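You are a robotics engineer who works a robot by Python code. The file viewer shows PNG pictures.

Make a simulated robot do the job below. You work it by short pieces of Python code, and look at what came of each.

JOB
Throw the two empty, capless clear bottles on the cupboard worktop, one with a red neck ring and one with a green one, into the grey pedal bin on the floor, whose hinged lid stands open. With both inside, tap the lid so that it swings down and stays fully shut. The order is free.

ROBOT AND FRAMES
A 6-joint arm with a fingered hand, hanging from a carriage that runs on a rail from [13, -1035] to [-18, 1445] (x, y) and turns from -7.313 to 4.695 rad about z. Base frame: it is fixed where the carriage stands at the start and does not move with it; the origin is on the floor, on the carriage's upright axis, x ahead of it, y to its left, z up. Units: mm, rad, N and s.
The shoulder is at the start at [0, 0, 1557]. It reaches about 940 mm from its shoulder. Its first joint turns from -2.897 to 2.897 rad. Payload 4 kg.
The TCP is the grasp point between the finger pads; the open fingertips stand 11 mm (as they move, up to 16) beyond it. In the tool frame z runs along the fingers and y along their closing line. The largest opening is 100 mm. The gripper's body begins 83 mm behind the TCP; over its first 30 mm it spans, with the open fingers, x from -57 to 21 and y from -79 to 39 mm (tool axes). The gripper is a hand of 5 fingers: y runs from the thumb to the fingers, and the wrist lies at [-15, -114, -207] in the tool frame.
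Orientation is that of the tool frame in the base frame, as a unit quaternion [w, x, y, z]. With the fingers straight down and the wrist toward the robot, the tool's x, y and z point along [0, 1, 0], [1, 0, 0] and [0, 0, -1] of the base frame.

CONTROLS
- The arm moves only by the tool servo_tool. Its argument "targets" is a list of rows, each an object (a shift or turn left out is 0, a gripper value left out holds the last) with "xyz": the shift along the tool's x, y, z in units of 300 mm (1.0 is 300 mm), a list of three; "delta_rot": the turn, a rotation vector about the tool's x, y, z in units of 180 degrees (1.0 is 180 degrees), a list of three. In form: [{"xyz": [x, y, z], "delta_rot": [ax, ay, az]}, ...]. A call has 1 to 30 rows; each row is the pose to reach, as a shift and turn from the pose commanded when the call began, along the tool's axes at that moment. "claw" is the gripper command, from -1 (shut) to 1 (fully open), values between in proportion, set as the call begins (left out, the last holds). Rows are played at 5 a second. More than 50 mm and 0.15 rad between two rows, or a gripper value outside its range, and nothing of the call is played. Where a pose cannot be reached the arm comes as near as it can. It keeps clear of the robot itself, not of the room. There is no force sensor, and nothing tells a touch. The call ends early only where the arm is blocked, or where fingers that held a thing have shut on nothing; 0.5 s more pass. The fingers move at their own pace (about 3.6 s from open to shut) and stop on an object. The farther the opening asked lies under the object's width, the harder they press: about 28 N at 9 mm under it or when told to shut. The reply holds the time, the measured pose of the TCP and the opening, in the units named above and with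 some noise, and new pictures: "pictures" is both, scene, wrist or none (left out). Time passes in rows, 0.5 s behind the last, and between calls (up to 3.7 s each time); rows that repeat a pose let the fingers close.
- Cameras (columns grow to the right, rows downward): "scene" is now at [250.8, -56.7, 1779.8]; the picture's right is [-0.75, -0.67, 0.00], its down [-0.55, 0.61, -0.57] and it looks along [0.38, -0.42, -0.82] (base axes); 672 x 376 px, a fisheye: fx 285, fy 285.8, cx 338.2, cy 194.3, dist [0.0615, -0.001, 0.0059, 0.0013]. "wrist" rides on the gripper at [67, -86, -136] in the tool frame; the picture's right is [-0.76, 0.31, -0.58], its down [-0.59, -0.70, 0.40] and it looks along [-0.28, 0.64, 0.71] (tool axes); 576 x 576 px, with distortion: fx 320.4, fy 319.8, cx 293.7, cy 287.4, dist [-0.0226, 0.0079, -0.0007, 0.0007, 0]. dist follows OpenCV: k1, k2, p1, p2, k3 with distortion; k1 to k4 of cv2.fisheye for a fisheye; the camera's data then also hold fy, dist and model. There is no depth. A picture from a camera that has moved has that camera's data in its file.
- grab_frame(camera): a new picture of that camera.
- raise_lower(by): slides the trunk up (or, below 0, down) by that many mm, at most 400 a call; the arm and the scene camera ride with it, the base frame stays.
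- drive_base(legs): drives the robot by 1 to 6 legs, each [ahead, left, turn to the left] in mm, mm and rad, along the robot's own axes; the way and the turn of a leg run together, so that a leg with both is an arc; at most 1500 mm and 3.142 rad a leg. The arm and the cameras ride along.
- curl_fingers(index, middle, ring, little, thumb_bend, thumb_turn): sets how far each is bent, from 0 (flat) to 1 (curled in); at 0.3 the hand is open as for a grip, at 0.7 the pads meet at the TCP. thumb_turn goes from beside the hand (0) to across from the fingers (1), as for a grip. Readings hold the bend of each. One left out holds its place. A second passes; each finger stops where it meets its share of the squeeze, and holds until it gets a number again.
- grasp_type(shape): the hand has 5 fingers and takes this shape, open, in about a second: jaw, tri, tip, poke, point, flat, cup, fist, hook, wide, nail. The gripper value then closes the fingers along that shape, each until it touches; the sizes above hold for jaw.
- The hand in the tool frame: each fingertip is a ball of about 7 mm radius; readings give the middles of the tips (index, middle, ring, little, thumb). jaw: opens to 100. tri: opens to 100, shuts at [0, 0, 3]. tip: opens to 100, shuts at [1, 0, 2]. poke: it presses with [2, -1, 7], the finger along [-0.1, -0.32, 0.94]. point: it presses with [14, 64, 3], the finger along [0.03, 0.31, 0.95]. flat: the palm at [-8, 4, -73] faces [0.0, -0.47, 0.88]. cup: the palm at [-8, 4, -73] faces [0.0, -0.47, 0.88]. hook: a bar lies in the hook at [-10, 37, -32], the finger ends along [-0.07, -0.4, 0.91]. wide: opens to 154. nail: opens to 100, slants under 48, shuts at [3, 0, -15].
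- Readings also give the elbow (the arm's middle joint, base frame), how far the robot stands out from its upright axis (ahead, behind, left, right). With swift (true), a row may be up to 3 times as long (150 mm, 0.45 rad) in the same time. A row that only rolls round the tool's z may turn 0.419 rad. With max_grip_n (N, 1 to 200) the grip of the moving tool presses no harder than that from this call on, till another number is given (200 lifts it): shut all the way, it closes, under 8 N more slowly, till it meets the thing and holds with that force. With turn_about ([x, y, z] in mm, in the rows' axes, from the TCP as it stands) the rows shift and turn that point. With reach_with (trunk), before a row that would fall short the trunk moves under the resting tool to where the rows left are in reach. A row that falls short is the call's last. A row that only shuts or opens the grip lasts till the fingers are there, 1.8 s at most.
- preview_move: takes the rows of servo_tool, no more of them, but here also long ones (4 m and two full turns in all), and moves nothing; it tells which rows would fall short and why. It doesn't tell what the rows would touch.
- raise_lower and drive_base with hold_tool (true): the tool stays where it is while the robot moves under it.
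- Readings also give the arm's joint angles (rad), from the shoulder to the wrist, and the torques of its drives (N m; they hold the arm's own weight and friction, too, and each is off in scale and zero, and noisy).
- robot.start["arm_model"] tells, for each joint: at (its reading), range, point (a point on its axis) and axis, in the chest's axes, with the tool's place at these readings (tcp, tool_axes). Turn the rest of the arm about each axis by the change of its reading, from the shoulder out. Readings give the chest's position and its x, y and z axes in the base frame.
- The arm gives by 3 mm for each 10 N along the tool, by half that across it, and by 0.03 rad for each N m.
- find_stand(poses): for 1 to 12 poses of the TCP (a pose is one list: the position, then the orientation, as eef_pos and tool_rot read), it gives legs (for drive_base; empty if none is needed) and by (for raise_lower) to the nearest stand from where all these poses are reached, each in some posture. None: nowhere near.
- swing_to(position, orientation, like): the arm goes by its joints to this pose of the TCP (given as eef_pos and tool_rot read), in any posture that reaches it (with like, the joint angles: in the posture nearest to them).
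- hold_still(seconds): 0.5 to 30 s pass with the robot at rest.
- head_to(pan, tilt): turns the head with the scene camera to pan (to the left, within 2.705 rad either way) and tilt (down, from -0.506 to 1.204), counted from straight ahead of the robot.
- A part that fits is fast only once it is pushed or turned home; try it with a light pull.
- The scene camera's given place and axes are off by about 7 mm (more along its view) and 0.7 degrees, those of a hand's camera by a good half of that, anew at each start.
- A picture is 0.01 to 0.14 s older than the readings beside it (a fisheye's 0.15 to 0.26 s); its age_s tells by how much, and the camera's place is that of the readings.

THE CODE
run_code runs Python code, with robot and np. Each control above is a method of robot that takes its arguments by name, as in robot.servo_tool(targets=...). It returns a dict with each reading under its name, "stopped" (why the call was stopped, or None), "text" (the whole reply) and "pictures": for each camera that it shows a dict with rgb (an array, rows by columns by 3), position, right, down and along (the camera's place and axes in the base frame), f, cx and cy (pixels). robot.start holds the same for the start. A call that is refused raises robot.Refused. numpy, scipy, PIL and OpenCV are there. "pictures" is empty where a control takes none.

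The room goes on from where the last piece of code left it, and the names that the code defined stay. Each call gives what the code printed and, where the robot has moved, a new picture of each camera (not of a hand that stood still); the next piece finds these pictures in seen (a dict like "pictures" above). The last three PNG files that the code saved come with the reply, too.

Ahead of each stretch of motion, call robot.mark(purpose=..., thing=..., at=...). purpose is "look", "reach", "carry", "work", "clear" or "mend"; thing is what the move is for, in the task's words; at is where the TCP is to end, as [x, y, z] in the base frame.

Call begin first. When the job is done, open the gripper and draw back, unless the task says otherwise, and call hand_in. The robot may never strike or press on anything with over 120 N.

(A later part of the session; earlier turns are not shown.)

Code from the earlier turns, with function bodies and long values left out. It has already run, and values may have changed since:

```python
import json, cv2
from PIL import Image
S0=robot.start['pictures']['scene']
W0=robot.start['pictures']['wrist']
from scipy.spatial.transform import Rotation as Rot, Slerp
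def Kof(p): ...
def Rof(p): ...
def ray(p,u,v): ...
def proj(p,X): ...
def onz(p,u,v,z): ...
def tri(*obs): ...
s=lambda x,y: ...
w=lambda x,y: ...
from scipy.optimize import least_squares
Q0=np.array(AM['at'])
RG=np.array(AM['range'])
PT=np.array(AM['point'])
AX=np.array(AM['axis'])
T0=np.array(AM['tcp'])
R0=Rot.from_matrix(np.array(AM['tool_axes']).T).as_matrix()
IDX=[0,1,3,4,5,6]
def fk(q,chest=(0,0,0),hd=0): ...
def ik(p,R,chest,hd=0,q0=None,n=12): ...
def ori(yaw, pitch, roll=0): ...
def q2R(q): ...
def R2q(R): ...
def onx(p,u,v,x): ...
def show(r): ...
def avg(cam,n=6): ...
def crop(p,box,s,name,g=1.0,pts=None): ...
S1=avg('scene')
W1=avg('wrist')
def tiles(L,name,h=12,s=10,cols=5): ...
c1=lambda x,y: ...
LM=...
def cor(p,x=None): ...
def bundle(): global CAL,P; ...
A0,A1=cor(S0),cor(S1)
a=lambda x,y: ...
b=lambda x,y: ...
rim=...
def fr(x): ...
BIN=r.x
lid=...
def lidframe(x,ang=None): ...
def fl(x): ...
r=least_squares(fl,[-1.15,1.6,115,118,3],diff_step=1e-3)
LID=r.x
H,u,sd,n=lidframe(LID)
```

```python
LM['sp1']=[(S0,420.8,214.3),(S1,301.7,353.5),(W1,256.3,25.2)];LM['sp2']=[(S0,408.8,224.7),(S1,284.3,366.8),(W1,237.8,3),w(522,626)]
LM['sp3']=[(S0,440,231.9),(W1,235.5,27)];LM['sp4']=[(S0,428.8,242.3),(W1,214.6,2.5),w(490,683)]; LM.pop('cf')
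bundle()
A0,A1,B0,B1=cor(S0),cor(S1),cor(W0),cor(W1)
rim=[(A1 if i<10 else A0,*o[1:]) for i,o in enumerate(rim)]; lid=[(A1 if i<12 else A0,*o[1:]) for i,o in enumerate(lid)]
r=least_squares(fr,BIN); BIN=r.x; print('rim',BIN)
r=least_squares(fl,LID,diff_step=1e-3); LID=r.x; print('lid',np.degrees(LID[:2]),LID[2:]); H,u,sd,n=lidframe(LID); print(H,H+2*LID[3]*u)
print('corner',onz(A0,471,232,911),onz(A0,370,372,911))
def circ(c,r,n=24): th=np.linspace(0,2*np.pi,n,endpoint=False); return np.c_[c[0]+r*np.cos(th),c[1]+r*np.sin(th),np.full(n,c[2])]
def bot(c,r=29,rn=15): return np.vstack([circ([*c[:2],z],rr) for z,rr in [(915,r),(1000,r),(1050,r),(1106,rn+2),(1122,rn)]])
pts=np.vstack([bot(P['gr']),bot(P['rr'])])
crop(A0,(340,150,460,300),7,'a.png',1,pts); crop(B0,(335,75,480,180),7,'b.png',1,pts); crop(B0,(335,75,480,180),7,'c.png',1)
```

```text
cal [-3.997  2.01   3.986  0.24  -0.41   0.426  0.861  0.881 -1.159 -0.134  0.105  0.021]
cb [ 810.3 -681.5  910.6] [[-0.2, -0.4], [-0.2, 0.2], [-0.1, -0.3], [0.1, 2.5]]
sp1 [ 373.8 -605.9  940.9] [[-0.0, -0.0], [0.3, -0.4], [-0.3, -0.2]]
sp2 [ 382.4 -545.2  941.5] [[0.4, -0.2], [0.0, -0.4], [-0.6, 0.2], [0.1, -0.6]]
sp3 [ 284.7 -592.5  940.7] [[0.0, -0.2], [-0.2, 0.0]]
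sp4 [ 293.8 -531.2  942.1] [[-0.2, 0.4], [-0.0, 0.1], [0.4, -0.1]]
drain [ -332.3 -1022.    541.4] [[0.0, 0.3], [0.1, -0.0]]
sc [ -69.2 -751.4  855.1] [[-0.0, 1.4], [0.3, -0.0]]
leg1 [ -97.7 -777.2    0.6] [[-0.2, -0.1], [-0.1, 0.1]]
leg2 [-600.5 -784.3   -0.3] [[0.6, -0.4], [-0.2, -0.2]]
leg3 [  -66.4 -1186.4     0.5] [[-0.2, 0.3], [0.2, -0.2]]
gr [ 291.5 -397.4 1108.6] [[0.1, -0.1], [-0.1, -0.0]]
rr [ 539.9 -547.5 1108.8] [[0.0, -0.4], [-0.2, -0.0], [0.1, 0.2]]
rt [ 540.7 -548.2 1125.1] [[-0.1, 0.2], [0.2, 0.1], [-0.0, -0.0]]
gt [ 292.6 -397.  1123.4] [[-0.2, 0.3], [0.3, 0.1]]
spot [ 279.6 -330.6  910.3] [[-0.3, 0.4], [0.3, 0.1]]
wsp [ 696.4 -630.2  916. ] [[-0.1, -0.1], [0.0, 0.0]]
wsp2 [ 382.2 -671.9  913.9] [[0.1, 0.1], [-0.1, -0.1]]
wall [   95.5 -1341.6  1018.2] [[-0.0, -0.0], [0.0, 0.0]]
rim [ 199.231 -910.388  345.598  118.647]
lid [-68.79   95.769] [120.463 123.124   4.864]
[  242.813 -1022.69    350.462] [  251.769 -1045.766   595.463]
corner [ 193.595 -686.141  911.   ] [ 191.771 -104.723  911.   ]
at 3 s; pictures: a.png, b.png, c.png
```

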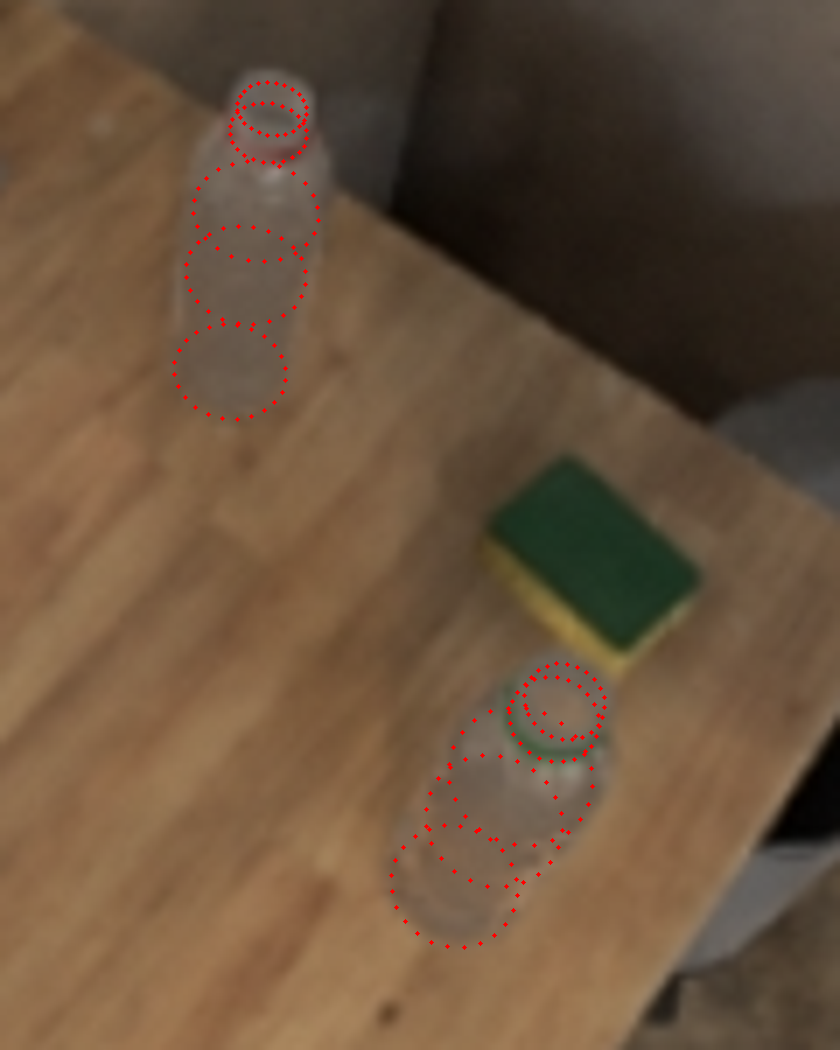

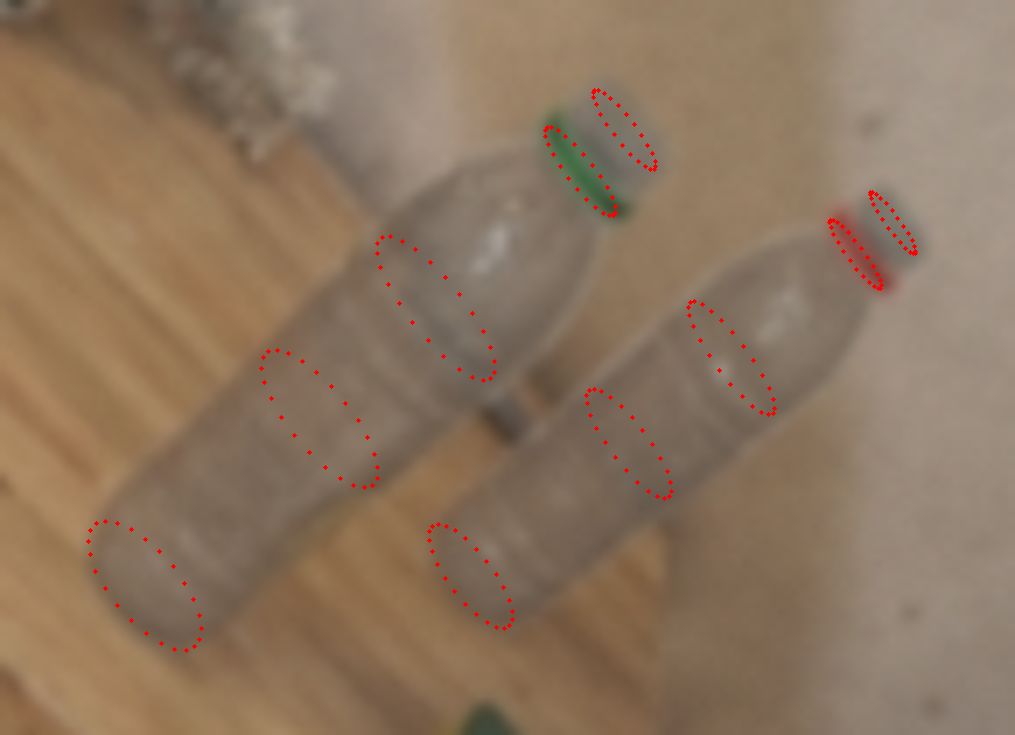

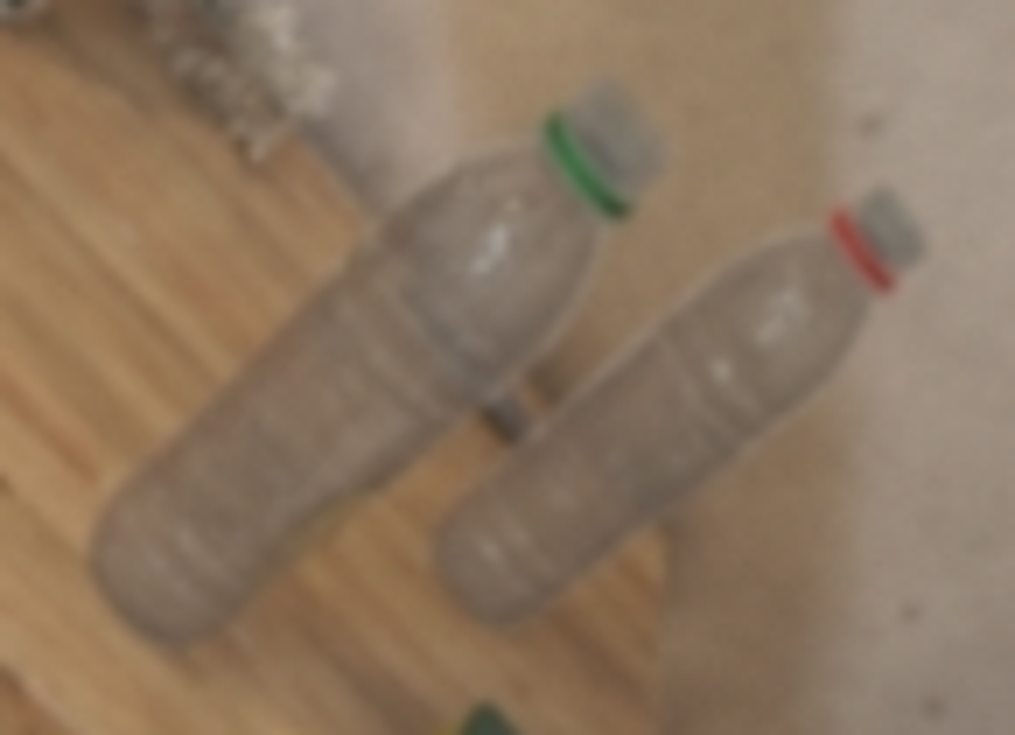

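```python
ST=robot.grab_frame(camera='scene'); print([k for k in ST]); show(ST)
def state():
    r=robot.grab_frame(camera='scene'); return r
def pose(r): return np.array(r['eef_pos']),q2R(r['tool_rot'])
def rows_of(path,p0,R0):
    return [{'xyz':(R0.T@(p-p0)/300).tolist(),'delta_rot':(Rot.from_matrix(R0.T@R).as_rotvec()/np.pi).tolist()} for p,R in path]
def resample(dense,dp=44,dr=0.135,ease=(True,True)):
    c=np.r_[0,np.cumsum([max(np.linalg.norm(b[0]-a[0])/dp,Rot.from_matrix(a[1].T@b[1]).magnitude()/dr,1e-9) for a,b in zip(dense,dense[1:])])]
    n=1
    while True:
        wv=np.ones(n)
        for i,e in enumerate((.35,.7)):
            if i<n:
                if ease[0]: wv[i]=min(wv[i],e)
                if ease[1]: wv[-1-i]=min(wv[-1-i],e)
        if wv.sum()>=c[-1]: break
        n+=1
    t=np.clip(np.cumsum(wv)/wv.sum()*c[-1],0,c[-1]); sl=Slerp(c,Rot.from_matrix([d[1] for d in dense])); PP=np.array([d[0] for d in dense])
    return [(np.array([np.interp(x,c,PP[:,k]) for k in range(3)]),sl(x).as_matrix()) for x in t]
CH=np.array([7.6,-590.4,1556.9]); HD=0.0072
G=np.array([291.5,-397.3,1047]); RD=np.array([540,-547.7,1047])
for yw in (55,60,65,70,75):
    Rg=ori(yw,35); 
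    for d in (0,110):
        q,e=ik(G-d*Rg[:,2],Rg,CH,HD,q0=[-1,-.6,0,2.2,.6,-.6,1]); print(yw,d,q,round(e,1),fk(q,CH,HD)[2][[3,4,5]].round().tolist())
for yw in (20,30,40,50):
    Rg=ori(yw,35); 
    for d in (0,110):
        q,e=ik(RD-d*Rg[:,2],Rg,CH,HD,q0=[0,-.3,0,2,.6,-.6,1]); print('red',yw,d,q,round(e,1),fk(q,CH,HD)[2][[3,4,5]].round().tolist())
```

```text
['stopped', 'text', 'taken', 'pictures']
{'stopped': None}
55 0 [-1.428 -0.519  0.     1.999  1.177 -0.443  1.266] 0.0 [[-13.0, -741.0, 1216.0], [20.0, -497.0, 1156.0], [96.0, -478.0, 1153.0]]
55 110 [ 0.59  -0.968  0.     2.334 -0.739 -0.329  1.018] 0.0 [[-230.0, -434.0, 1315.0], [-32.0, -564.0, 1228.0], [44.0, -551.0, 1216.0]]
60 0 [-1.25  -0.575  0.     2.03   0.91  -0.407  1.275] 0.0 [[-45.0, -753.0, 1225.0], [30.0, -521.0, 1159.0], [104.0, -494.0, 1153.0]]
60 110 [-0.2   -0.896  0.     2.338 -0.091 -0.347  1.159] 0.0 [[-253.0, -645.0, 1296.0], [-16.0, -595.0, 1226.0], [58.0, -572.0, 1216.0]]
65 0 [-0.95  -0.615  0.     2.054  0.536 -0.364  1.247] 0.0 [[-98.0, -740.0, 1232.0], [42.0, -542.0, 1162.0], [113.0, -510.0, 1153.0]]
65 110 [-1.486 -0.93   0.     2.322  1.03  -0.389  1.344] 0.0 [[-14.0, -865.0, 1305.0], [5.0, -626.0, 1224.0], [75.0, -592.0, 1216.0]]
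70 0 [-0.545 -0.627  0.     2.063  0.07  -0.342  1.182] 0.0 [[-152.0, -689.0, 1234.0], [55.0, -561.0, 1164.0], [123.0, -526.0, 1153.0]]
70 110 [-1.876 -1.017  0.     2.3    1.271 -0.409  1.481] 0.0 [[98.0, -872.0, 1330.0], [28.0, -654.0, 1223.0], [92.0, -610.0, 1216.0]]
75 0 [-0.159 -0.607  0.     2.053 -0.378 -0.36   1.12 ] 0.0 [[-171.0, -620.0, 1231.0], [69.0, -580.0, 1162.0], [135.0, -540.0, 1153.0]]
75 110 [-2.047 -1.106  0.     2.274  1.3   -0.404  1.61 ] 0.0 [[154.0, -869.0, 1357.0], [54.0, -679.0, 1225.0], [112.0, -627.0, 1216.0]]
red 20 0 [-0.433 -0.019  0.     1.609  0.842 -0.489  1.156] 0.0 [[35.0, -577.0, 1185.0], [262.0, -471.0, 1152.0], [334.0, -501.0, 1153.0]]
red 20 110 [-0.5   -0.243  0.     2.04   1.014 -0.607  0.956] 0.0 [[-38.0, -616.0, 1188.0], [182.0, -494.0, 1207.0], [249.0, -532.0, 1216.0]]
red 30 0 [-0.271 -0.089  0.     1.682  0.504 -0.495  1.16 ] 0.0 [[12.0, -589.0, 1184.0], [253.0, -520.0, 1152.0], [329.0, -538.0, 1153.0]]
red 30 110 [-0.16  -0.32   0.     2.08   0.435 -0.65   1.082] 0.0 [[-72.0, -604.0, 1193.0], [177.0, -562.0, 1203.0], [251.0, -583.0, 1216.0]]
red 40 0 [-0.072 -0.115  0.     1.706  0.126 -0.497  1.169] 0.0 [[2.0, -591.0, 1184.0], [252.0, -571.0, 1152.0], [330.0, -575.0, 1153.0]]
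red 40 110 [ 0.234 -0.292  0.     2.056 -0.205 -0.665  1.216] 0.0 [[-61.0, -575.0, 1191.0], [184.0, -631.0, 1202.0], [261.0, -633.0, 1216.0]]
red 50 0 [ 0.127 -0.089  0.     1.681 -0.252 -0.497  1.178] 0.0 [[12.0, -591.0, 1184.0], [261.0, -621.0, 1152.0], [338.0, -611.0, 1153.0]]
red 50 110 [ 0.503 -0.174  0.     1.967 -0.712 -0.651  1.335] 0.0 [[-16.0, -577.0, 1185.0], [205.0, -697.0, 1203.0], [280.0, -680.0, 1216.0]]
at 3 s; pictures: none, as the robot has not moved
```

```python
CUR={'eef_pos':[-432.1,-895.7,1146.3],'tool_rot':[0.0,0.704,0.71,-0.001],'joint angles':[2.522,1.244,0.0,0.04,0.96,-2.007,2.747]}
Rr=ori(40,35); pre=RD-110*Rr[:,2]
qa=np.array(CUR['joint angles']); qb,_=ik(pre,Rr,CH,HD,q0=[0,-.3,0,2,0,-.6,1])
dense=[];qs=[]
for t in np.linspace(0,1,201):
    e=1-(1-t)**1.8
    q=qa+(qb-qa)*np.array([t,e,0,1-(1-t)**2.4,t,t,t]); p,R,pts=fk(q,CH,HD); dense.append((p,R)); qs.append(q)
for i in range(0,201,10):
    p,R,pts=fk(qs[i],CH,HD); print(i,p.round(),R[:,2].round(2),'wrist',pts[5].round(),'elbow',pts[3].round())
path=resample(dense,47,0.145); print(len(path))
```

```text
0 [-431. -895. 1147.] [-0.  0. -1.] wrist [-545. -911. 1354.] elbow [-287. -804. 1473.]
10 [-421. -955. 1111.] [-0.12 -0.11 -0.99] wrist [-502. -974. 1332.] elbow [-250. -826. 1425.]
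20 [ -396. -1010.  1082.] [-0.19 -0.24 -0.95] wrist [ -446. -1024.  1313.] elbow [-208. -839. 1381.]
30 [ -358. -1060.  1061.] [-0.21 -0.38 -0.9 ] wrist [ -382. -1061.  1296.] elbow [-165. -842. 1342.]
40 [ -309. -1101.  1046.] [-0.18 -0.51 -0.84] wrist [ -312. -1084.  1282.] elbow [-122. -835. 1307.]
50 [ -252. -1132.  1037.] [-0.11 -0.61 -0.78] wrist [ -241. -1095.  1270.] elbow [ -82. -821. 1277.]
60 [ -189. -1154.  1033.] [-0.02 -0.69 -0.72] wrist [ -171. -1093.  1261.] elbow [ -47. -799. 1253.]
70 [ -122. -1164.  1032.] [ 0.1  -0.74 -0.67] wrist [ -105. -1081.  1253.] elbow [ -19. -773. 1232.]
80 [  -54. -1165.  1035.] [ 0.24 -0.75 -0.62] wrist [  -43. -1061.  1247.] elbow [   3. -743. 1216.]
90 [   15. -1156.  1040.] [ 0.37 -0.72 -0.58] wrist [   13. -1034.  1243.] elbow [  18. -712. 1204.]
100 [   82. -1137.  1046.] [ 0.5  -0.67 -0.55] wrist [   62. -1002.  1240.] elbow [  26. -681. 1195.]
110 [  146. -1110.  1053.] [ 0.62 -0.58 -0.53] wrist [ 104. -966. 1237.] elbow [  28. -652. 1189.]
120 [  207. -1074.  1061.] [ 0.71 -0.47 -0.52] wrist [ 140. -928. 1235.] elbow [  24. -626. 1186.]
130 [  263. -1032.  1068.] [ 0.78 -0.35 -0.51] wrist [ 170. -890. 1233.] elbow [  16. -604. 1184.]
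140 [ 313. -984. 1075.] [ 0.83 -0.21 -0.51] wrist [ 194. -851. 1231.] elbow [   4. -586. 1184.]
150 [ 357. -929. 1081.] [ 0.85 -0.07 -0.52] wrist [ 214. -812. 1228.] elbow [  -9. -573. 1185.]
160 [ 394. -870. 1086.] [ 0.84  0.07 -0.53] wrist [ 229. -774. 1226.] elbow [ -23. -565. 1186.]
170 [ 424. -808. 1091.] [ 0.81  0.2  -0.54] wrist [ 241. -737. 1223.] elbow [ -36. -562. 1188.]
180 [ 447. -742. 1096.] [ 0.76  0.33 -0.56] wrist [ 250. -701. 1220.] elbow [ -48. -563. 1189.]
190 [ 463. -674. 1102.] [ 0.7   0.43 -0.57] wrist [ 256. -667. 1218.] elbow [ -57. -568. 1190.]
200 [ 471. -606. 1110.] [ 0.63  0.53 -0.57] wrist [ 261. -633. 1216.] elbow [ -61. -575. 1191.]
38
at 3 s; pictures: none, as the robot has not moved
```

```python
def bez(Ps,t):
    Ps=[np.array(p,float) for p in Ps]
    while len(Ps)>1: Ps=[a+(b-a)*t for a,b in zip(Ps,Ps[1:])]
    return Ps[0]
def curve(Ps,n=150):
    return [(v[:3],ori(*v[3:])) for v in (bez(Ps,t) for t in np.linspace(0,1,n))]
def check(path,q,ch,hd=None,every=1):
    hd=HD if hd is None else hd
    for i,(p,R) in enumerate(path):
        q2,e=ik(p,R,ch,hd,q0=q,n=1); pts=fk(q2,ch,hd)[2]
        if i%every==0 or i==len(path)-1: print(i,p.round(),q2[IDX].round(2),'e%.0f dq%.2f'%(e,abs(q2-q).max()),'w',pts[5].round(),'el',pts[3].round())
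        q=q2
    return q
p0,Rc=pose(CUR)
path=resample(curve([[*p0,90.4,90],[-250,-900,1100,60,90],[300,-900,1110,30,55],[*pre,40,35]]),46,.13)
check(path,qa,CH)
print(robot.preview_move(targets=rows_of(path,p0,Rc))['text'])
```

```text
0 [-417. -896. 1143.] [ 2.51  1.23  0.03  1.06 -2.01  2.7 ] e7 dq0.10 w [-534. -911. 1346.] el [-282. -808. 1469.]
1 [-386. -896. 1137.] [ 2.47  1.2   0.03  1.22 -2.01  2.64] e23 dq0.16 w [-512. -915. 1332.] el [-272. -816. 1458.]
2 [-342. -897. 1131.] [ 2.41  1.16  0.03  1.41 -2.01  2.6 ] e47 dq0.18 w [-479. -927. 1313.] el [-256. -829. 1444.]
3 [-297. -896. 1126.] [ 2.36  1.13  0.03  1.47 -2.01  2.67] e71 dq0.07 w [-451. -944. 1297.] el [-240. -841. 1433.]
4 [-252. -894. 1122.] [ 2.3   1.11  0.03  1.47 -2.01  2.79] e96 dq0.12 w [-425. -965. 1282.] el [-222. -852. 1424.]
5 [-208. -892. 1119.] [ 2.23  1.08  0.03  1.47 -2.01  2.91] e122 dq0.12 w [-396. -987. 1269.] el [-203. -864. 1415.]
6 [-163. -889. 1117.] [ 2.17  1.05  0.03  1.47 -2.01  3.  ] e146 dq0.09 w [ -366. -1004.  1254.] el [-184. -873. 1406.]
7 [-118. -884. 1115.] [ 2.14  1.02  0.03  1.47 -2.01  3.  ] e174 dq0.04 w [ -345. -1007.  1233.] el [-170. -875. 1393.]
8 [ -74. -879. 1113.] [ 2.1   0.98  0.03  1.47 -2.01  3.  ] e205 dq0.04 w [ -323. -1009.  1212.] el [-156. -875. 1380.]
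9 [ -29. -872. 1112.] [ 2.07  0.94  0.03  1.47 -2.01  3.  ] e237 dq0.04 w [ -302. -1007.  1191.] el [-143. -874. 1367.]
10 [  15. -864. 1111.] [ 2.03  0.9   0.03  1.47 -2.01  3.  ] e270 dq0.04 w [ -282. -1003.  1171.] el [-131. -872. 1355.]
11 [  59. -855. 1110.] [ 2.01  0.85  0.03  1.47 -2.01  3.  ] e303 dq0.04 w [-264. -995. 1150.] el [-120. -867. 1341.]
12 [ 102. -844. 1110.] [ 1.99  0.81  0.03  1.47 -2.01  3.  ] e336 dq0.05 w [-250. -982. 1128.] el [-111. -860. 1328.]
13 [ 145. -832. 1109.] [ 2.    0.75  0.03  1.47 -2.01  3.  ] e369 dq0.06 w [-242. -958. 1103.] el [-107. -847. 1312.]
14 [ 188. -818. 1109.] [ 2.08  0.66  0.03  1.47 -2.01  3.  ] e400 dq0.09 w [-250. -898. 1065.] el [-116. -816. 1287.]
15 [ 229. -801. 1109.] [ 2.86  0.16  0.03  1.47 -2.01  2.7 ] e394 dq0.78 w [-122. -548.  937.] el [ -86. -618. 1197.]
16 [ 270. -782. 1109.] [ 2.86  0.08  0.03  1.47 -2.01  2.7 ] e388 dq0.08 w [ -73. -533.  930.] el [ -58. -610. 1190.]
17 [ 310. -761. 1109.] [ 2.86 -1.15  2.12  1.43 -2.01  3.  ] e285 dq2.09 w [ 110. -480. 1193.] el [ 318. -499. 1372.]
18 [ 347. -737. 1109.] [ 2.86 -1.15  2.01  1.45 -2.01  3.  ] e271 dq0.11 w [ 131. -473. 1175.] el [ 318. -499. 1372.]
19 [ 383. -709. 1110.] [ 2.86 -1.15  1.91  1.47 -2.01  3.  ] e254 dq0.11 w [ 153. -467. 1158.] el [ 318. -499. 1372.]
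20 [ 416. -679. 1110.] [ 2.86 -1.15  1.81  1.47 -2.01  3.  ] e233 dq0.10 w [ 174. -460. 1144.] el [ 318. -499. 1372.]
21 [ 445. -645. 1110.] [ 2.86 -1.15  1.71  1.47 -2.01  3.  ] e209 dq0.09 w [ 195. -454. 1133.] el [ 318. -499. 1372.]
22 [ 463. -619. 1110.] [ 2.86 -1.15  1.65  1.47 -2.01  3.  ] e190 dq0.06 w [ 209. -450. 1128.] el [ 318. -499. 1372.]
23 [ 471. -606. 1110.] [ 2.86 -1.15  1.63  1.47 -2.01  3.  ] e180 dq0.03 w [ 215. -448. 1125.] el [ 318. -499. 1372.]
would fall short: row 1, 2, 3, 4, 5, 6, 7, 8, 9, 10, 11, 12, 13, 14, 15, 16, 17, 18, 19, 20, 21, 22, 23, 24 (row 1: joint 3, 5 at its end (1 is at the shoulder); short by 15.0 mm and 0.035 rad; another posture of the arm reaches the last pose; with reach_with the robot looks for a place from which the rows are in reach)
fingertips at the last pose, as now bent (base frame): [[510.0, -646.0, 1116.0], [506.0, -652.0, 1100.0], [496.0, -660.0, 1088.0], [474.0, -673.0, 1088.0], [437.0, -560.0, 1110.0]]
at 3 s; pictures: scene, wrist
```

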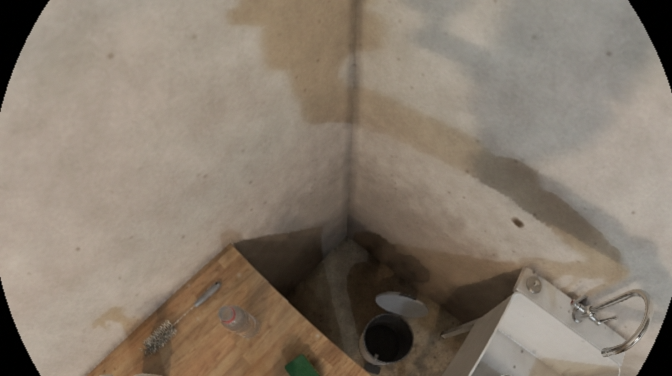

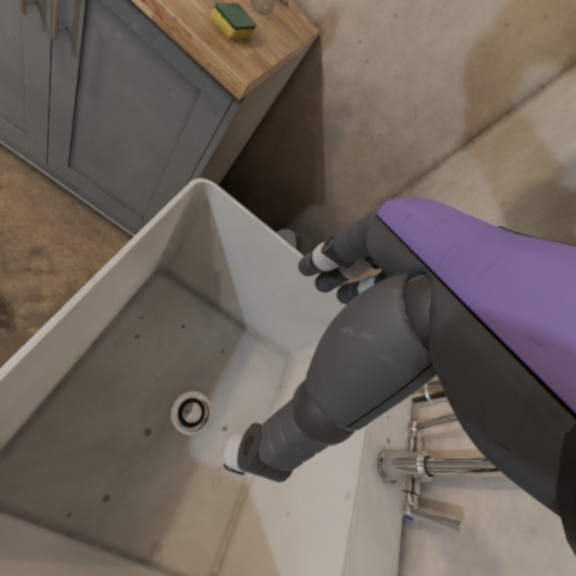

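```python
TAP=tri((A0,630,213),(A1,604,354)); print(TAP); TAP=TAP[0]
print(tri((A0,601,210),(A1,579,314),(B1,392,466)))
AXN=AX/np.maximum(np.linalg.norm(AX,axis=1,keepdims=True),1e-9)
def fkv(Q,ch,hd):
    N=len(Q); R=np.tile(Rot.from_euler('z',hd).as_matrix(),(N,1,1)); t=np.tile(np.array(ch,float),(N,1)); pts=[]
    for i in range(7):
        pts.append(R@PT[i]+t)
        if i==2: continue
        Ri=Rot.from_rotvec(np.outer(Q[:,i]-Q0[i],AXN[i])).as_matrix()
        t=t+np.einsum('nij,nj->ni',R,PT[i]-Ri@PT[i]); R=R@Ri
    return R@T0+t,R@R0,np.stack(pts,1)
from scipy.special import comb
N=50; tt=np.linspace(0,1,N); K=5
Bm=lambda tt:np.array([comb(K,k)*tt**k*(1-tt)**(K-k) for k in range(K+1)]).T
def QQ(x,tt=tt):
    C=np.zeros((K+1,7)); C[0]=qa; C[-1]=qb; C[1:-1,IDX]=x.reshape(K-1,6); return Bm(tt)@C
def cost(x):
    Q=QQ(x); p,R,pts=fkv(Q,CH,HD)
    dp=np.diff(p,axis=0)/45; dr=Rot.from_matrix(np.swapaxes(R[:-1],1,2)@R[1:]).as_rotvec()/.14; e=[dp.ravel(),dr.ravel(),(np.diff(Q,axis=0)/.25).ravel()]
    for X in (p,pts[:,5],(p+pts[:,5])/2):
        d=np.hypot(X[:,0]-TAP[0],np.maximum(X[:,1]-TAP[1],0)); e.append(np.maximum(200-d,0)/15)
    e.append(np.maximum(1030-p[:,2],0)/15); e.append(np.maximum(90-np.linalg.norm(p[:,:2]-RD[:2],axis=1),0)/5)
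    return np.concatenate(e)
x0=np.array([qa+(qb-qa)*k/K for k in range(1,K)])[:,IDX].ravel()
r=least_squares(cost,x0,bounds=(np.tile(RG[IDX,0]+.2,K-1),np.tile(RG[IDX,1]-.2,K-1)),max_nfev=80)
Q=QQ(r.x,np.linspace(0,1,200)); p,R,_=fkv(Q,CH,HD); path=resample(list(zip(p,R)),47,.142); check(path,qa,CH)
print(robot.preview_move(targets=rows_of(path[:30],p0,Rc))['text'])
```

```text
(array([ -325.521, -1090.313,  1076.828]), [2.8, 2.8])
(array([ -331.385, -1299.694,   858.227]), [7.1, 3.1, 4.7])
0 [-425. -888. 1133.] [ 2.52  1.22  0.04  0.97 -2.    2.75] e0 dq0.03 w [-541. -907. 1339.] el [-285. -802. 1464.]
1 [-410. -876. 1107.] [ 2.52  1.17  0.05  0.98 -1.99  2.75] e0 dq0.05 w [-531. -900. 1309.] el [-281. -799. 1445.]
2 [-382. -864. 1071.] [ 2.5   1.09  0.06  1.   -1.98  2.75] e0 dq0.07 w [-510. -898. 1267.] el [-269. -799. 1419.]
3 [-349. -859. 1038.] [ 2.46  1.02  0.08  1.02 -1.97  2.76] e0 dq0.07 w [-480. -907. 1229.] el [-252. -804. 1395.]
4 [-310. -863. 1012.] [ 2.39  0.96  0.09  1.05 -1.95  2.76] e0 dq0.07 w [-442. -927. 1198.] el [-228. -815. 1374.]
5 [-270. -875.  992.] [ 2.29  0.91  0.11  1.07 -1.94  2.77] e0 dq0.10 w [-395. -957. 1175.] el [-198. -830. 1358.]
6 [-229. -894.  979.] [ 2.16  0.88  0.12  1.09 -1.92  2.77] e0 dq0.12 w [-343. -993. 1162.] el [-163. -848. 1348.]
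7 [-188. -916.  972.] [ 2.03  0.86  0.14  1.11 -1.91  2.77] e0 dq0.13 w [ -286. -1029.  1156.] el [-127. -864. 1343.]
8 [-147. -939.  971.] [ 1.91  0.85  0.15  1.12 -1.9   2.77] e0 dq0.13 w [ -227. -1063.  1156.] el [ -90. -878. 1341.]
9 [-106. -961.  972.] [ 1.78  0.86  0.16  1.14 -1.89  2.77] e0 dq0.13 w [ -167. -1090.  1161.] el [ -54. -889. 1342.]
10 [ -63. -981.  976.] [ 1.66  0.87  0.17  1.15 -1.88  2.78] e0 dq0.12 w [ -107. -1112.  1168.] el [ -18. -896. 1345.]
11 [ -20. -998.  982.] [ 1.55  0.88  0.18  1.16 -1.87  2.77] e0 dq0.11 w [  -47. -1128.  1177.] el [  18. -900. 1349.]
12 [   25. -1011.   989.] [ 1.44  0.89  0.19  1.16 -1.86  2.77] e0 dq0.11 w [   13. -1138.  1189.] el [  51. -900. 1354.]
13 [   70. -1021.   997.] [ 1.33  0.91  0.19  1.17 -1.86  2.77] e0 dq0.10 w [   71. -1142.  1201.] el [  84. -898. 1360.]
14 [  115. -1028.  1007.] [ 1.24  0.93  0.2   1.18 -1.85  2.77] e0 dq0.10 w [  127. -1141.  1215.] el [ 115. -892. 1366.]
15 [  161. -1030.  1018.] [ 1.14  0.95  0.21  1.18 -1.84  2.77] e0 dq0.09 w [  182. -1135.  1229.] el [ 145. -885. 1373.]
16 [  206. -1029.  1029.] [ 1.05  0.98  0.22  1.19 -1.84  2.77] e0 dq0.09 w [  234. -1124.  1244.] el [ 173. -875. 1380.]
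17 [  251. -1024.  1041.] [ 0.97  1.    0.23  1.19 -1.83  2.76] e0 dq0.09 w [  284. -1109.  1260.] el [ 199. -862. 1388.]
18 [  296. -1016.  1055.] [ 0.88  1.02  0.24  1.19 -1.82  2.76] e0 dq0.08 w [  331. -1091.  1277.] el [ 223. -849. 1396.]
19 [  339. -1005.  1069.] [ 0.8   1.05  0.26  1.19 -1.81  2.75] e0 dq0.08 w [  375. -1069.  1294.] el [ 246. -833. 1404.]
20 [ 381. -990. 1084.] [ 0.73  1.07  0.27  1.2  -1.81  2.75] e0 dq0.08 w [  416. -1044.  1312.] el [ 266. -817. 1412.]
21 [ 422. -973. 1099.] [ 0.65  1.09  0.28  1.19 -1.8   2.74] e0 dq0.07 w [  454. -1017.  1330.] el [ 285. -799. 1420.]
22 [ 461. -953. 1116.] [ 0.58  1.12  0.3   1.19 -1.79  2.73] e0 dq0.07 w [ 489. -987. 1349.] el [ 302. -780. 1428.]
23 [ 499. -932. 1133.] [ 0.51  1.14  0.32  1.19 -1.78  2.72] e0 dq0.07 w [ 520. -956. 1368.] el [ 317. -761. 1436.]
24 [ 535. -908. 1152.] [ 0.45  1.16  0.34  1.19 -1.76  2.71] e0 dq0.07 w [ 548. -924. 1388.] el [ 329. -741. 1444.]
25 [ 570. -883. 1171.] [ 0.38  1.18  0.37  1.18 -1.75  2.69] e0 dq0.06 w [ 573. -891. 1408.] el [ 340. -721. 1451.]
26 [ 603. -857. 1192.] [ 0.32  1.2   0.4   1.17 -1.73  2.67] e0 dq0.06 w [ 594. -857. 1428.] el [ 350. -701. 1457.]
27 [ 636. -831. 1213.] [ 0.26  1.21  0.45  1.16 -1.71  2.64] e0 dq0.06 w [ 612. -823. 1449.] el [ 356. -682. 1461.]
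28 [ 666. -810. 1234.] [ 0.21  1.21  0.51  1.14 -1.67  2.59] e0 dq0.06 w [ 625. -792. 1466.] el [ 360. -665. 1461.]
29 [ 689. -800. 1247.] [ 0.18  1.19  0.59  1.11 -1.63  2.54] e0 dq0.08 w [ 630. -773. 1475.] el [ 360. -654. 1453.]
30 [ 705. -800. 1252.] [ 0.17  1.14  0.68  1.07 -1.59  2.47] e0 dq0.09 w [ 629. -763. 1473.] el [ 356. -649. 1437.]
31 [ 712. -809. 1246.] [ 0.18  1.08  0.78  1.02 -1.53  2.4 ] e0 dq0.10 w [ 621. -762. 1459.] el [ 347. -648. 1414.]
32 [ 711. -821. 1231.] [ 0.19  0.99  0.89  0.97 -1.48  2.32] e0 dq0.11 w [ 609. -764. 1437.] el [ 333. -649. 1385.]
33 [ 704. -831. 1212.] [ 0.2   0.89  0.99  0.91 -1.42  2.24] e0 dq0.11 w [ 592. -765. 1410.] el [ 315. -649. 1354.]
34 [ 693. -836. 1190.] [ 0.21  0.79  1.09  0.85 -1.36  2.16] e0 dq0.10 w [ 573. -764. 1381.] el [ 292. -648. 1323.]
35 [ 679. -837. 1168.] [ 0.21  0.69  1.19  0.79 -1.31  2.08] e0 dq0.10 w [ 551. -760. 1352.] el [ 267. -644. 1294.]
36 [ 663. -831. 1148.] [ 0.21  0.59  1.29  0.74 -1.25  2.  ] e0 dq0.10 w [ 527. -753. 1325.] el [ 239. -639. 1268.]
37 [ 646. -821. 1129.] [ 0.21  0.49  1.38  0.68 -1.2   1.93] e0 dq0.10 w [ 502. -743. 1300.] el [ 210. -632. 1246.]
38 [ 628. -807. 1113.] [ 0.21  0.39  1.46  0.61 -1.15  1.86] e0 dq0.10 w [ 476. -731. 1278.] el [ 179. -625. 1228.]
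39 [ 610. -790. 1101.] [ 0.2   0.29  1.54  0.55 -1.1   1.79] e0 dq0.09 w [ 450. -717. 1260.] el [ 149. -618. 1213.]
40 [ 591. -770. 1091.] [ 0.19  0.2   1.62  0.49 -1.05  1.72] e0 dq0.09 w [ 424. -703. 1245.] el [ 118. -610. 1201.]
41 [ 573. -748. 1084.] [ 0.17  0.12  1.69  0.43 -1.    1.66] e0 dq0.09 w [ 398. -689. 1233.] el [  87. -604. 1193.]
42 [ 555. -725. 1080.] [ 0.16  0.04  1.76  0.36 -0.96  1.59] e0 dq0.08 w [ 373. -675. 1224.] el [  58. -598. 1187.]
43 [ 537. -701. 1079.] [ 0.15 -0.04  1.83  0.29 -0.91  1.53] e0 dq0.08 w [ 348. -662. 1217.] el [  30. -594. 1185.]
44 [ 519. -676. 1080.] [ 0.14 -0.11  1.89  0.21 -0.86  1.47] e0 dq0.07 w [ 325. -650. 1213.] el [   4. -590. 1184.]
45 [ 503. -653. 1084.] [ 0.14 -0.18  1.94  0.13 -0.82  1.41] e0 dq0.08 w [ 304. -640. 1212.] el [ -20. -587. 1185.]
46 [ 488. -630. 1090.] [ 0.14 -0.23  1.99  0.04 -0.77  1.34] e0 dq0.09 w [ 285. -631. 1212.] el [ -41. -584. 1187.]
47 [ 476. -612. 1098.] [ 0.16 -0.27  2.03 -0.06 -0.72  1.28] e0 dq0.10 w [ 269. -627. 1213.] el [ -56. -580. 1189.]
48 [ 471. -605. 1106.] [ 0.2  -0.29  2.05 -0.15 -0.68  1.24] e0 dq0.09 w [ 263. -629. 1215.] el [ -62. -577. 1191.]
49 [ 471. -606. 1110.] [ 0.23 -0.29  2.06 -0.21 -0.67  1.22] e0 dq0.05 w [ 261. -633. 1216.] el [ -61. -575. 1191.]
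every row is in reach
fingertips at the last pose, as now bent (base frame): [[659.0, -777.0, 1209.0], [671.0, -764.0, 1207.0], [679.0, -749.0, 1213.0], [677.0, -732.0, 1232.0], [721.0, -832.0, 1286.0]]
at 3 s; pictures: scene, wrist
```

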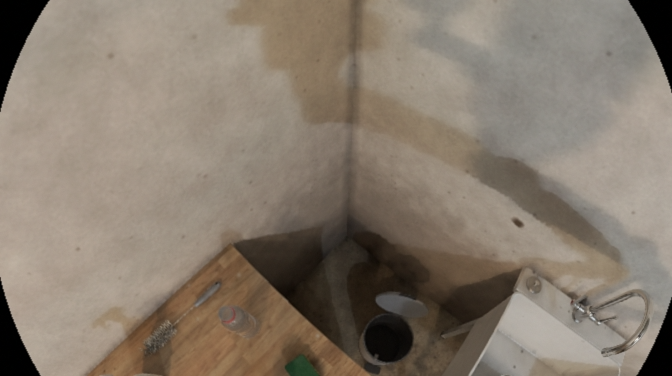

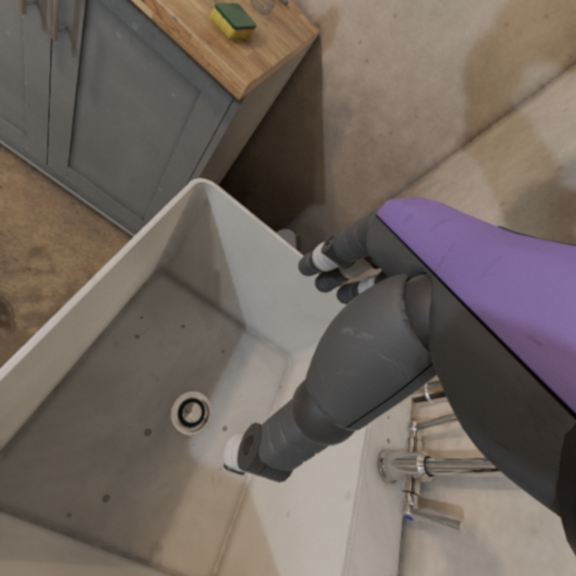

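```python
from scipy.optimize import minimize
x0=np.array([[2.6,.7,.9,.9,-1.9,2.6],[2.5,-.1,1.9,.8,-1.7,2.2],[1.8,-.6,2.3,.4,-1.3,1.8],[.8,-.5,2.3,0,-.9,1.4]]).ravel()
lo=np.tile(RG[IDX,0]+.1,K-1);hi=np.tile(RG[IDX,1]-.15,K-1)
r=minimize(lambda x:(cost(x)**2).sum(),x0,method='L-BFGS-B',bounds=list(zip(lo,hi)),options={'maxiter':200}); print(r.fun,(cost(x0)**2).sum())
XS=r.x;Q=QQ(XS,np.linspace(0,1,200)); p,R,_=fkv(Q,CH,HD); path=resample(list(zip(p,R)),47,.142); check(path,qa,CH)
```

```text
52.84784654499203 363.0598184442896
0 [-437. -899. 1134.] [ 2.52  1.2   0.12  0.93 -2.    2.74] e0 dq0.08 w [-545. -913. 1345.] el [-283. -801. 1456.]
1 [-446. -904. 1112.] [ 2.52  1.1   0.28  0.88 -1.99  2.73] e0 dq0.16 w [-542. -914. 1328.] el [-274. -794. 1422.]
2 [-454. -908. 1086.] [ 2.52  0.98  0.48  0.81 -1.98  2.69] e0 dq0.21 w [-533. -911. 1309.] el [-259. -783. 1380.]
3 [-456. -909. 1066.] [ 2.52  0.85  0.7   0.73 -1.97  2.67] e0 dq0.21 w [-518. -904. 1295.] el [-239. -768. 1340.]
4 [-453. -908. 1052.] [ 2.52  0.73  0.89  0.67 -1.96  2.62] e0 dq0.19 w [-498. -895. 1284.] el [-217. -752. 1306.]
5 [-443. -905. 1042.] [ 2.52  0.62  1.06  0.61 -1.95  2.57] e0 dq0.18 w [-474. -885. 1276.] el [-192. -735. 1277.]
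6 [-429. -902. 1035.] [ 2.51  0.51  1.23  0.56 -1.93  2.51] e0 dq0.17 w [-446. -874. 1270.] el [-166. -718. 1252.]
7 [-409. -898. 1032.] [ 2.5   0.41  1.38  0.51 -1.92  2.45] e0 dq0.15 w [-414. -864. 1266.] el [-138. -701. 1232.]
8 [-386. -895. 1030.] [ 2.48  0.31  1.52  0.46 -1.9   2.4 ] e0 dq0.14 w [-381. -854. 1263.] el [-110. -684. 1215.]
9 [-359. -893. 1029.] [ 2.45  0.22  1.65  0.42 -1.88  2.34] e0 dq0.13 w [-346. -846. 1261.] el [ -82. -666. 1203.]
10 [-330. -892. 1029.] [ 2.41  0.13  1.76  0.37 -1.85  2.28] e0 dq0.11 w [-310. -840. 1259.] el [ -55. -647. 1194.]
11 [-298. -892. 1030.] [ 2.37  0.04  1.86  0.33 -1.82  2.23] e0 dq0.10 w [-274. -833. 1258.] el [ -30. -628. 1188.]
12 [-266. -892. 1030.] [ 2.32 -0.04  1.95  0.29 -1.79  2.19] e0 dq0.09 w [-239. -828. 1257.] el [  -8. -607. 1185.]
13 [-232. -892. 1031.] [ 2.26 -0.12  2.02  0.26 -1.75  2.14] e0 dq0.08 w [-205. -822. 1256.] el [  11. -586. 1184.]
14 [-199. -892. 1032.] [ 2.19 -0.19  2.09  0.22 -1.71  2.11] e0 dq0.07 w [-171. -816. 1255.] el [  26. -564. 1185.]
15 [-165. -892. 1034.] [ 2.11 -0.26  2.14  0.19 -1.67  2.07] e0 dq0.07 w [-140. -810. 1254.] el [  37. -541. 1188.]
16 [-132. -891. 1035.] [ 2.04 -0.32  2.19  0.16 -1.62  2.04] e0 dq0.08 w [-110. -803. 1253.] el [  43. -518. 1193.]
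17 [ -99. -889. 1036.] [ 1.95 -0.38  2.23  0.13 -1.57  2.02] e0 dq0.08 w [ -83. -794. 1252.] el [  45. -496. 1198.]
18 [ -66. -887. 1038.] [ 1.86 -0.43  2.26  0.1  -1.52  1.99] e0 dq0.09 w [ -58. -785. 1251.] el [  42. -475. 1204.]
19 [ -35. -883. 1039.] [ 1.77 -0.48  2.28  0.08 -1.46  1.97] e0 dq0.09 w [ -35. -775. 1250.] el [  34. -455. 1210.]
20 [  -3. -878. 1041.] [ 1.68 -0.52  2.3   0.05 -1.41  1.95] e0 dq0.09 w [ -14. -765. 1249.] el [  23. -439. 1216.]
21 [  27. -872. 1043.] [ 1.59 -0.56  2.32  0.03 -1.35  1.93] e0 dq0.09 w [   4. -754. 1247.] el [   9. -426. 1222.]
22 [  57. -865. 1045.] [ 1.49 -0.59  2.33  0.01 -1.29  1.9 ] e0 dq0.10 w [  21. -744. 1245.] el [  -8. -416. 1228.]
23 [  87. -857. 1048.] [ 1.39 -0.62  2.33 -0.01 -1.23  1.88] e0 dq0.10 w [  35. -733. 1243.] el [ -26. -409. 1232.]
24 [ 115. -847. 1051.] [ 1.3  -0.64  2.34 -0.02 -1.17  1.86] e0 dq0.10 w [  48. -724. 1241.] el [ -45. -407. 1236.]
25 [ 144. -837. 1054.] [ 1.2  -0.65  2.34 -0.04 -1.11  1.83] e0 dq0.10 w [  60. -714. 1239.] el [ -64. -409. 1239.]
26 [ 171. -825. 1058.] [ 1.11 -0.66  2.33 -0.05 -1.05  1.8 ] e0 dq0.09 w [  71. -706. 1236.] el [ -83. -414. 1241.]
27 [ 199. -811. 1062.] [ 1.01 -0.66  2.32 -0.06 -1.    1.76] e0 dq0.09 w [  81. -698. 1233.] el [ -99. -422. 1242.]
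28 [ 226. -797. 1066.] [ 0.92 -0.66  2.31 -0.07 -0.94  1.73] e0 dq0.09 w [  92. -691. 1230.] el [-113. -433. 1241.]
29 [ 252. -781. 1070.] [ 0.83 -0.65  2.3  -0.08 -0.89  1.69] e0 dq0.09 w [ 103. -685. 1227.] el [-125. -447. 1239.]
30 [ 279. -764. 1075.] [ 0.75 -0.64  2.28 -0.09 -0.84  1.64] e0 dq0.09 w [ 115. -679. 1224.] el [-133. -462. 1236.]
31 [ 305. -746. 1080.] [ 0.66 -0.61  2.26 -0.1  -0.79  1.59] e0 dq0.08 w [ 129. -674. 1221.] el [-137. -479. 1232.]
32 [ 332. -726. 1085.] [ 0.58 -0.58  2.24 -0.11 -0.75  1.54] e0 dq0.08 w [ 144. -668. 1218.] el [-137. -497. 1226.]
33 [ 358. -705. 1090.] [ 0.5  -0.54  2.21 -0.12 -0.71  1.48] e0 dq0.08 w [ 162. -663. 1215.] el [-132. -515. 1220.]
34 [ 386. -683. 1095.] [ 0.43 -0.49  2.18 -0.14 -0.68  1.42] e0 dq0.07 w [ 182. -657. 1213.] el [-123. -532. 1212.]
35 [ 413. -659. 1100.] [ 0.36 -0.44  2.15 -0.15 -0.67  1.36] e0 dq0.07 w [ 205. -650. 1213.] el [-108. -548. 1205.]
36 [ 441. -633. 1105.] [ 0.3  -0.37  2.11 -0.17 -0.66  1.29] e0 dq0.07 w [ 231. -642. 1213.] el [ -88. -562. 1197.]
37 [ 461. -615. 1109.] [ 0.25 -0.32  2.07 -0.19 -0.66  1.24] e0 dq0.05 w [ 251. -636. 1215.] el [ -71. -571. 1193.]
38 [ 471. -606. 1110.] [ 0.23 -0.29  2.06 -0.21 -0.67  1.22] e0 dq0.03 w [ 261. -633. 1216.] el [ -61. -575. 1191.]
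at 3 s; pictures: none, as the robot has not moved
```

```python
def go(path,pictures='none',**kw):
    global CUR
    p0,R0_=pose(CUR); r=robot.servo_tool(targets=rows_of(path,p0,R0_),pictures=pictures,**kw); CUR=r; show(r); return r
pv=robot.preview_move(targets=rows_of(path[:25],p0,Rc))['text']; print(pv)
if pv.startswith('every row'):
    robot.mark(purpose='reach',thing='clear bottle with the red neck ring',at=RD.tolist())
    r=robot.servo_tool(targets=rows_of(path[:25],p0,Rc),pictures='both'); show(r); CUR=r; M2=r['pictures']
    if r['stopped'] is None and np.linalg.norm(np.array(r['eef_pos'])-path[24][0])<20:
        r=robot.servo_tool(targets=rows_of(path[25:],*path[24])); show(r); CUR=r
    Image.fromarray(M2['wrist']['rgb']).save('a.png'); Image.fromarray(M2['scene']['rgb']).save('b.png')
```

```text
would fall short: row 7, 8, 9, 10, 11, 12, 13, 14, 15, 16, 17, 18, 19, 20, 21, 22, 23, 24, 25 (row 7: joint 4 at its end (1 is at the shoulder); short by 18.0 mm and 0.157 rad; another posture of the arm reaches the last pose; with reach_with the robot looks for a place from which the rows are in reach)
fingertips at the last pose, as now bent (base frame): [[77.0, -871.0, 1020.0], [79.0, -858.0, 1008.0], [77.0, -842.0, 1002.0], [65.0, -820.0, 1010.0], [159.0, -829.0, 1087.0]]
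at 3 s; pictures: scene, wrist
```

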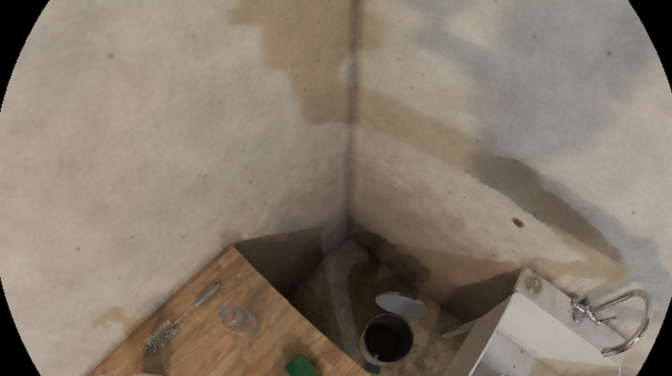

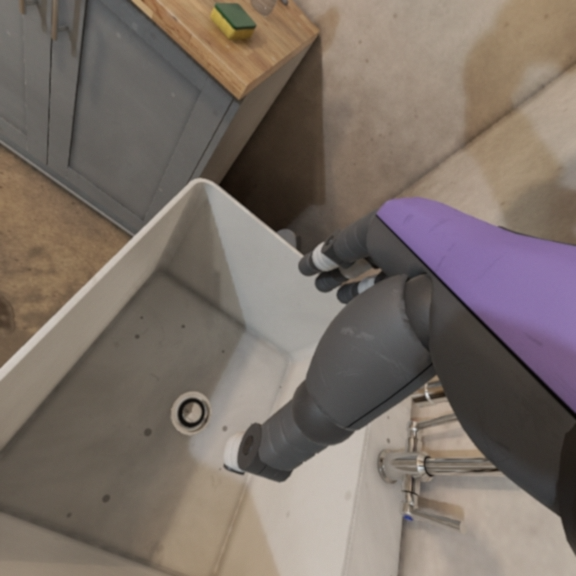

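```python
def jac(q):
    p,R,_=fk(q);J=[]
    for i in IDX:
        d=np.array(q,float);d[i]+=1e-5;p2,R2,_=fk(d);J.append(np.r_[(p2-p)/300,Rot.from_matrix(R2@R.T).as_rotvec()]/1e-5)
    return np.array(J).T
def dets(q): J=jac(q); return round(np.linalg.det(J),3),round(np.linalg.svd(J)[1][-1],3)
for i in range(0,200,6): print(i,Q[i][IDX].round(2),fk(Q[i],CH,HD)[0].round(),dets(Q[i]))
# all IK solutions at a few rows
for k in (0,3,5,6,8):
    sols=[]
    rs=np.random.RandomState(1)
    for j in range(25):
        q0=np.zeros(7);q0[IDX]=rs.uniform(RG[IDX,0],RG[IDX,1]);q,e=ik(*path[k],CH,HD,q0=q0,n=1)
        if e<1 and not any(abs(q-s_).max()<.03 for s_ in sols): sols.append(q)
    print(k,[s_[IDX].round(2).tolist() for s_ in sols])
```

```text
0 [ 2.52  1.24  0.04  0.96 -2.01  2.75] [-431. -895. 1147.] (np.float64(-0.574), np.float64(0.13))
6 [ 2.52  1.08  0.31  0.86 -1.99  2.73] [-448. -905. 1108.] (np.float64(-0.245), np.float64(0.062))
12 [ 2.52  0.94  0.55  0.78 -1.98  2.69] [-456. -909. 1080.] (np.float64(0.056), np.float64(0.016))
18 [ 2.52  0.8   0.78  0.71 -1.97  2.65] [-456. -909. 1060.] (np.float64(0.298), np.float64(0.091))
24 [ 2.52  0.67  0.98  0.64 -1.95  2.59] [-448. -907. 1046.] (np.float64(0.469), np.float64(0.151))
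30 [ 2.52  0.56  1.16  0.58 -1.94  2.54] [-435. -903. 1038.] (np.float64(0.573), np.float64(0.189))
36 [ 2.5   0.45  1.33  0.53 -1.92  2.48] [-417. -899. 1033.] (np.float64(0.618), np.float64(0.205))
42 [ 2.49  0.34  1.48  0.48 -1.9   2.42] [-394. -896. 1030.] (np.float64(0.617), np.float64(0.206))
48 [ 2.46  0.25  1.61  0.43 -1.88  2.36] [-367. -894. 1029.] (np.float64(0.584), np.float64(0.201))
54 [ 2.42  0.15  1.73  0.38 -1.86  2.3 ] [-338. -893. 1029.] (np.float64(0.529), np.float64(0.19))
60 [ 2.38  0.07  1.83  0.34 -1.83  2.25] [-307. -892. 1029.] (np.float64(0.462), np.float64(0.177))
66 [ 2.33 -0.02  1.93  0.3  -1.8   2.2 ] [-274. -892. 1030.] (np.float64(0.39), np.float64(0.161))
72 [ 2.27 -0.1   2.01  0.26 -1.76  2.15] [-240. -892. 1031.] (np.float64(0.319), np.float64(0.143))
78 [ 2.2  -0.18  2.08  0.23 -1.72  2.11] [-205. -892. 1032.] (np.float64(0.251), np.float64(0.123))
84 [ 2.13 -0.25  2.14  0.19 -1.67  2.08] [-170. -892. 1033.] (np.float64(0.19), np.float64(0.101))
90 [ 2.04 -0.31  2.19  0.16 -1.62  2.05] [-134. -891. 1035.] (np.float64(0.135), np.float64(0.079))
96 [ 1.95 -0.38  2.23  0.13 -1.57  2.02] [ -98. -889. 1036.] (np.float64(0.089), np.float64(0.056))
102 [ 1.85 -0.44  2.26  0.1  -1.51  1.99] [ -63. -886. 1038.] (np.float64(0.05), np.float64(0.033))
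108 [ 1.75 -0.49  2.29  0.07 -1.45  1.97] [ -27. -882. 1040.] (np.float64(0.018), np.float64(0.013))
114 [ 1.64 -0.54  2.31  0.04 -1.39  1.94] [   8. -876. 1042.] (np.float64(-0.007), np.float64(0.005))
120 [ 1.53 -0.58  2.32  0.02 -1.32  1.91] [  43. -869. 1044.] (np.float64(-0.027), np.float64(0.02))
126 [ 1.42 -0.61  2.33 -0.   -1.25  1.89] [  78. -859. 1047.] (np.float64(-0.043), np.float64(0.031))
132 [ 1.31 -0.64  2.34 -0.02 -1.18  1.86] [ 113. -848. 1051.] (np.float64(-0.056), np.float64(0.039))
138 [ 1.19 -0.65  2.34 -0.04 -1.11  1.82] [ 147. -835. 1055.] (np.float64(-0.068), np.float64(0.045))
144 [ 1.08 -0.66  2.33 -0.05 -1.03  1.79] [ 180. -820. 1059.] (np.float64(-0.081), np.float64(0.05))
150 [ 0.96 -0.66  2.32 -0.07 -0.97  1.74] [ 214. -803. 1064.] (np.float64(-0.097), np.float64(0.056))
156 [ 0.85 -0.65  2.3  -0.08 -0.9   1.7 ] [ 246. -785. 1069.] (np.float64(-0.118), np.float64(0.064))
162 [ 0.75 -0.64  2.28 -0.09 -0.84  1.64] [ 278. -764. 1075.] (np.float64(-0.147), np.float64(0.075))
168 [ 0.65 -0.61  2.26 -0.1  -0.78  1.59] [ 310. -742. 1081.] (np.float64(-0.186), np.float64(0.089))
174 [ 0.55 -0.57  2.23 -0.11 -0.73  1.52] [ 341. -719. 1087.] (np.float64(-0.237), np.float64(0.106))
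180 [ 0.46 -0.52  2.2  -0.13 -0.7   1.45] [ 373. -693. 1093.] (np.float64(-0.301), np.float64(0.127))
186 [ 0.38 -0.46  2.16 -0.15 -0.67  1.38] [ 404. -667. 1099.] (np.float64(-0.378), np.float64(0.15))
192 [ 0.31 -0.39  2.11 -0.17 -0.66  1.31] [ 435. -639. 1104.] (np.float64(-0.468), np.float64(0.175))
198 [ 0.24 -0.31  2.06 -0.2  -0.66  1.23] [ 466. -610. 1109.] (np.float64(-0.566), np.float64(0.2))
0 [[2.52, 1.2, 0.12, 0.93, -2.0, 2.74]]
3 [[2.52, 0.85, 0.7, 0.73, -1.97, 2.67]]
5 [[2.52, 0.62, 1.06, 0.61, -1.95, 2.57]]
6 [[2.51, 0.51, 1.23, 0.56, -1.93, 2.51]]
8 [[2.48, 0.31, 1.52, 0.46, -1.9, 2.4]]
at 3 s; pictures: none, as the robot has not moved
```

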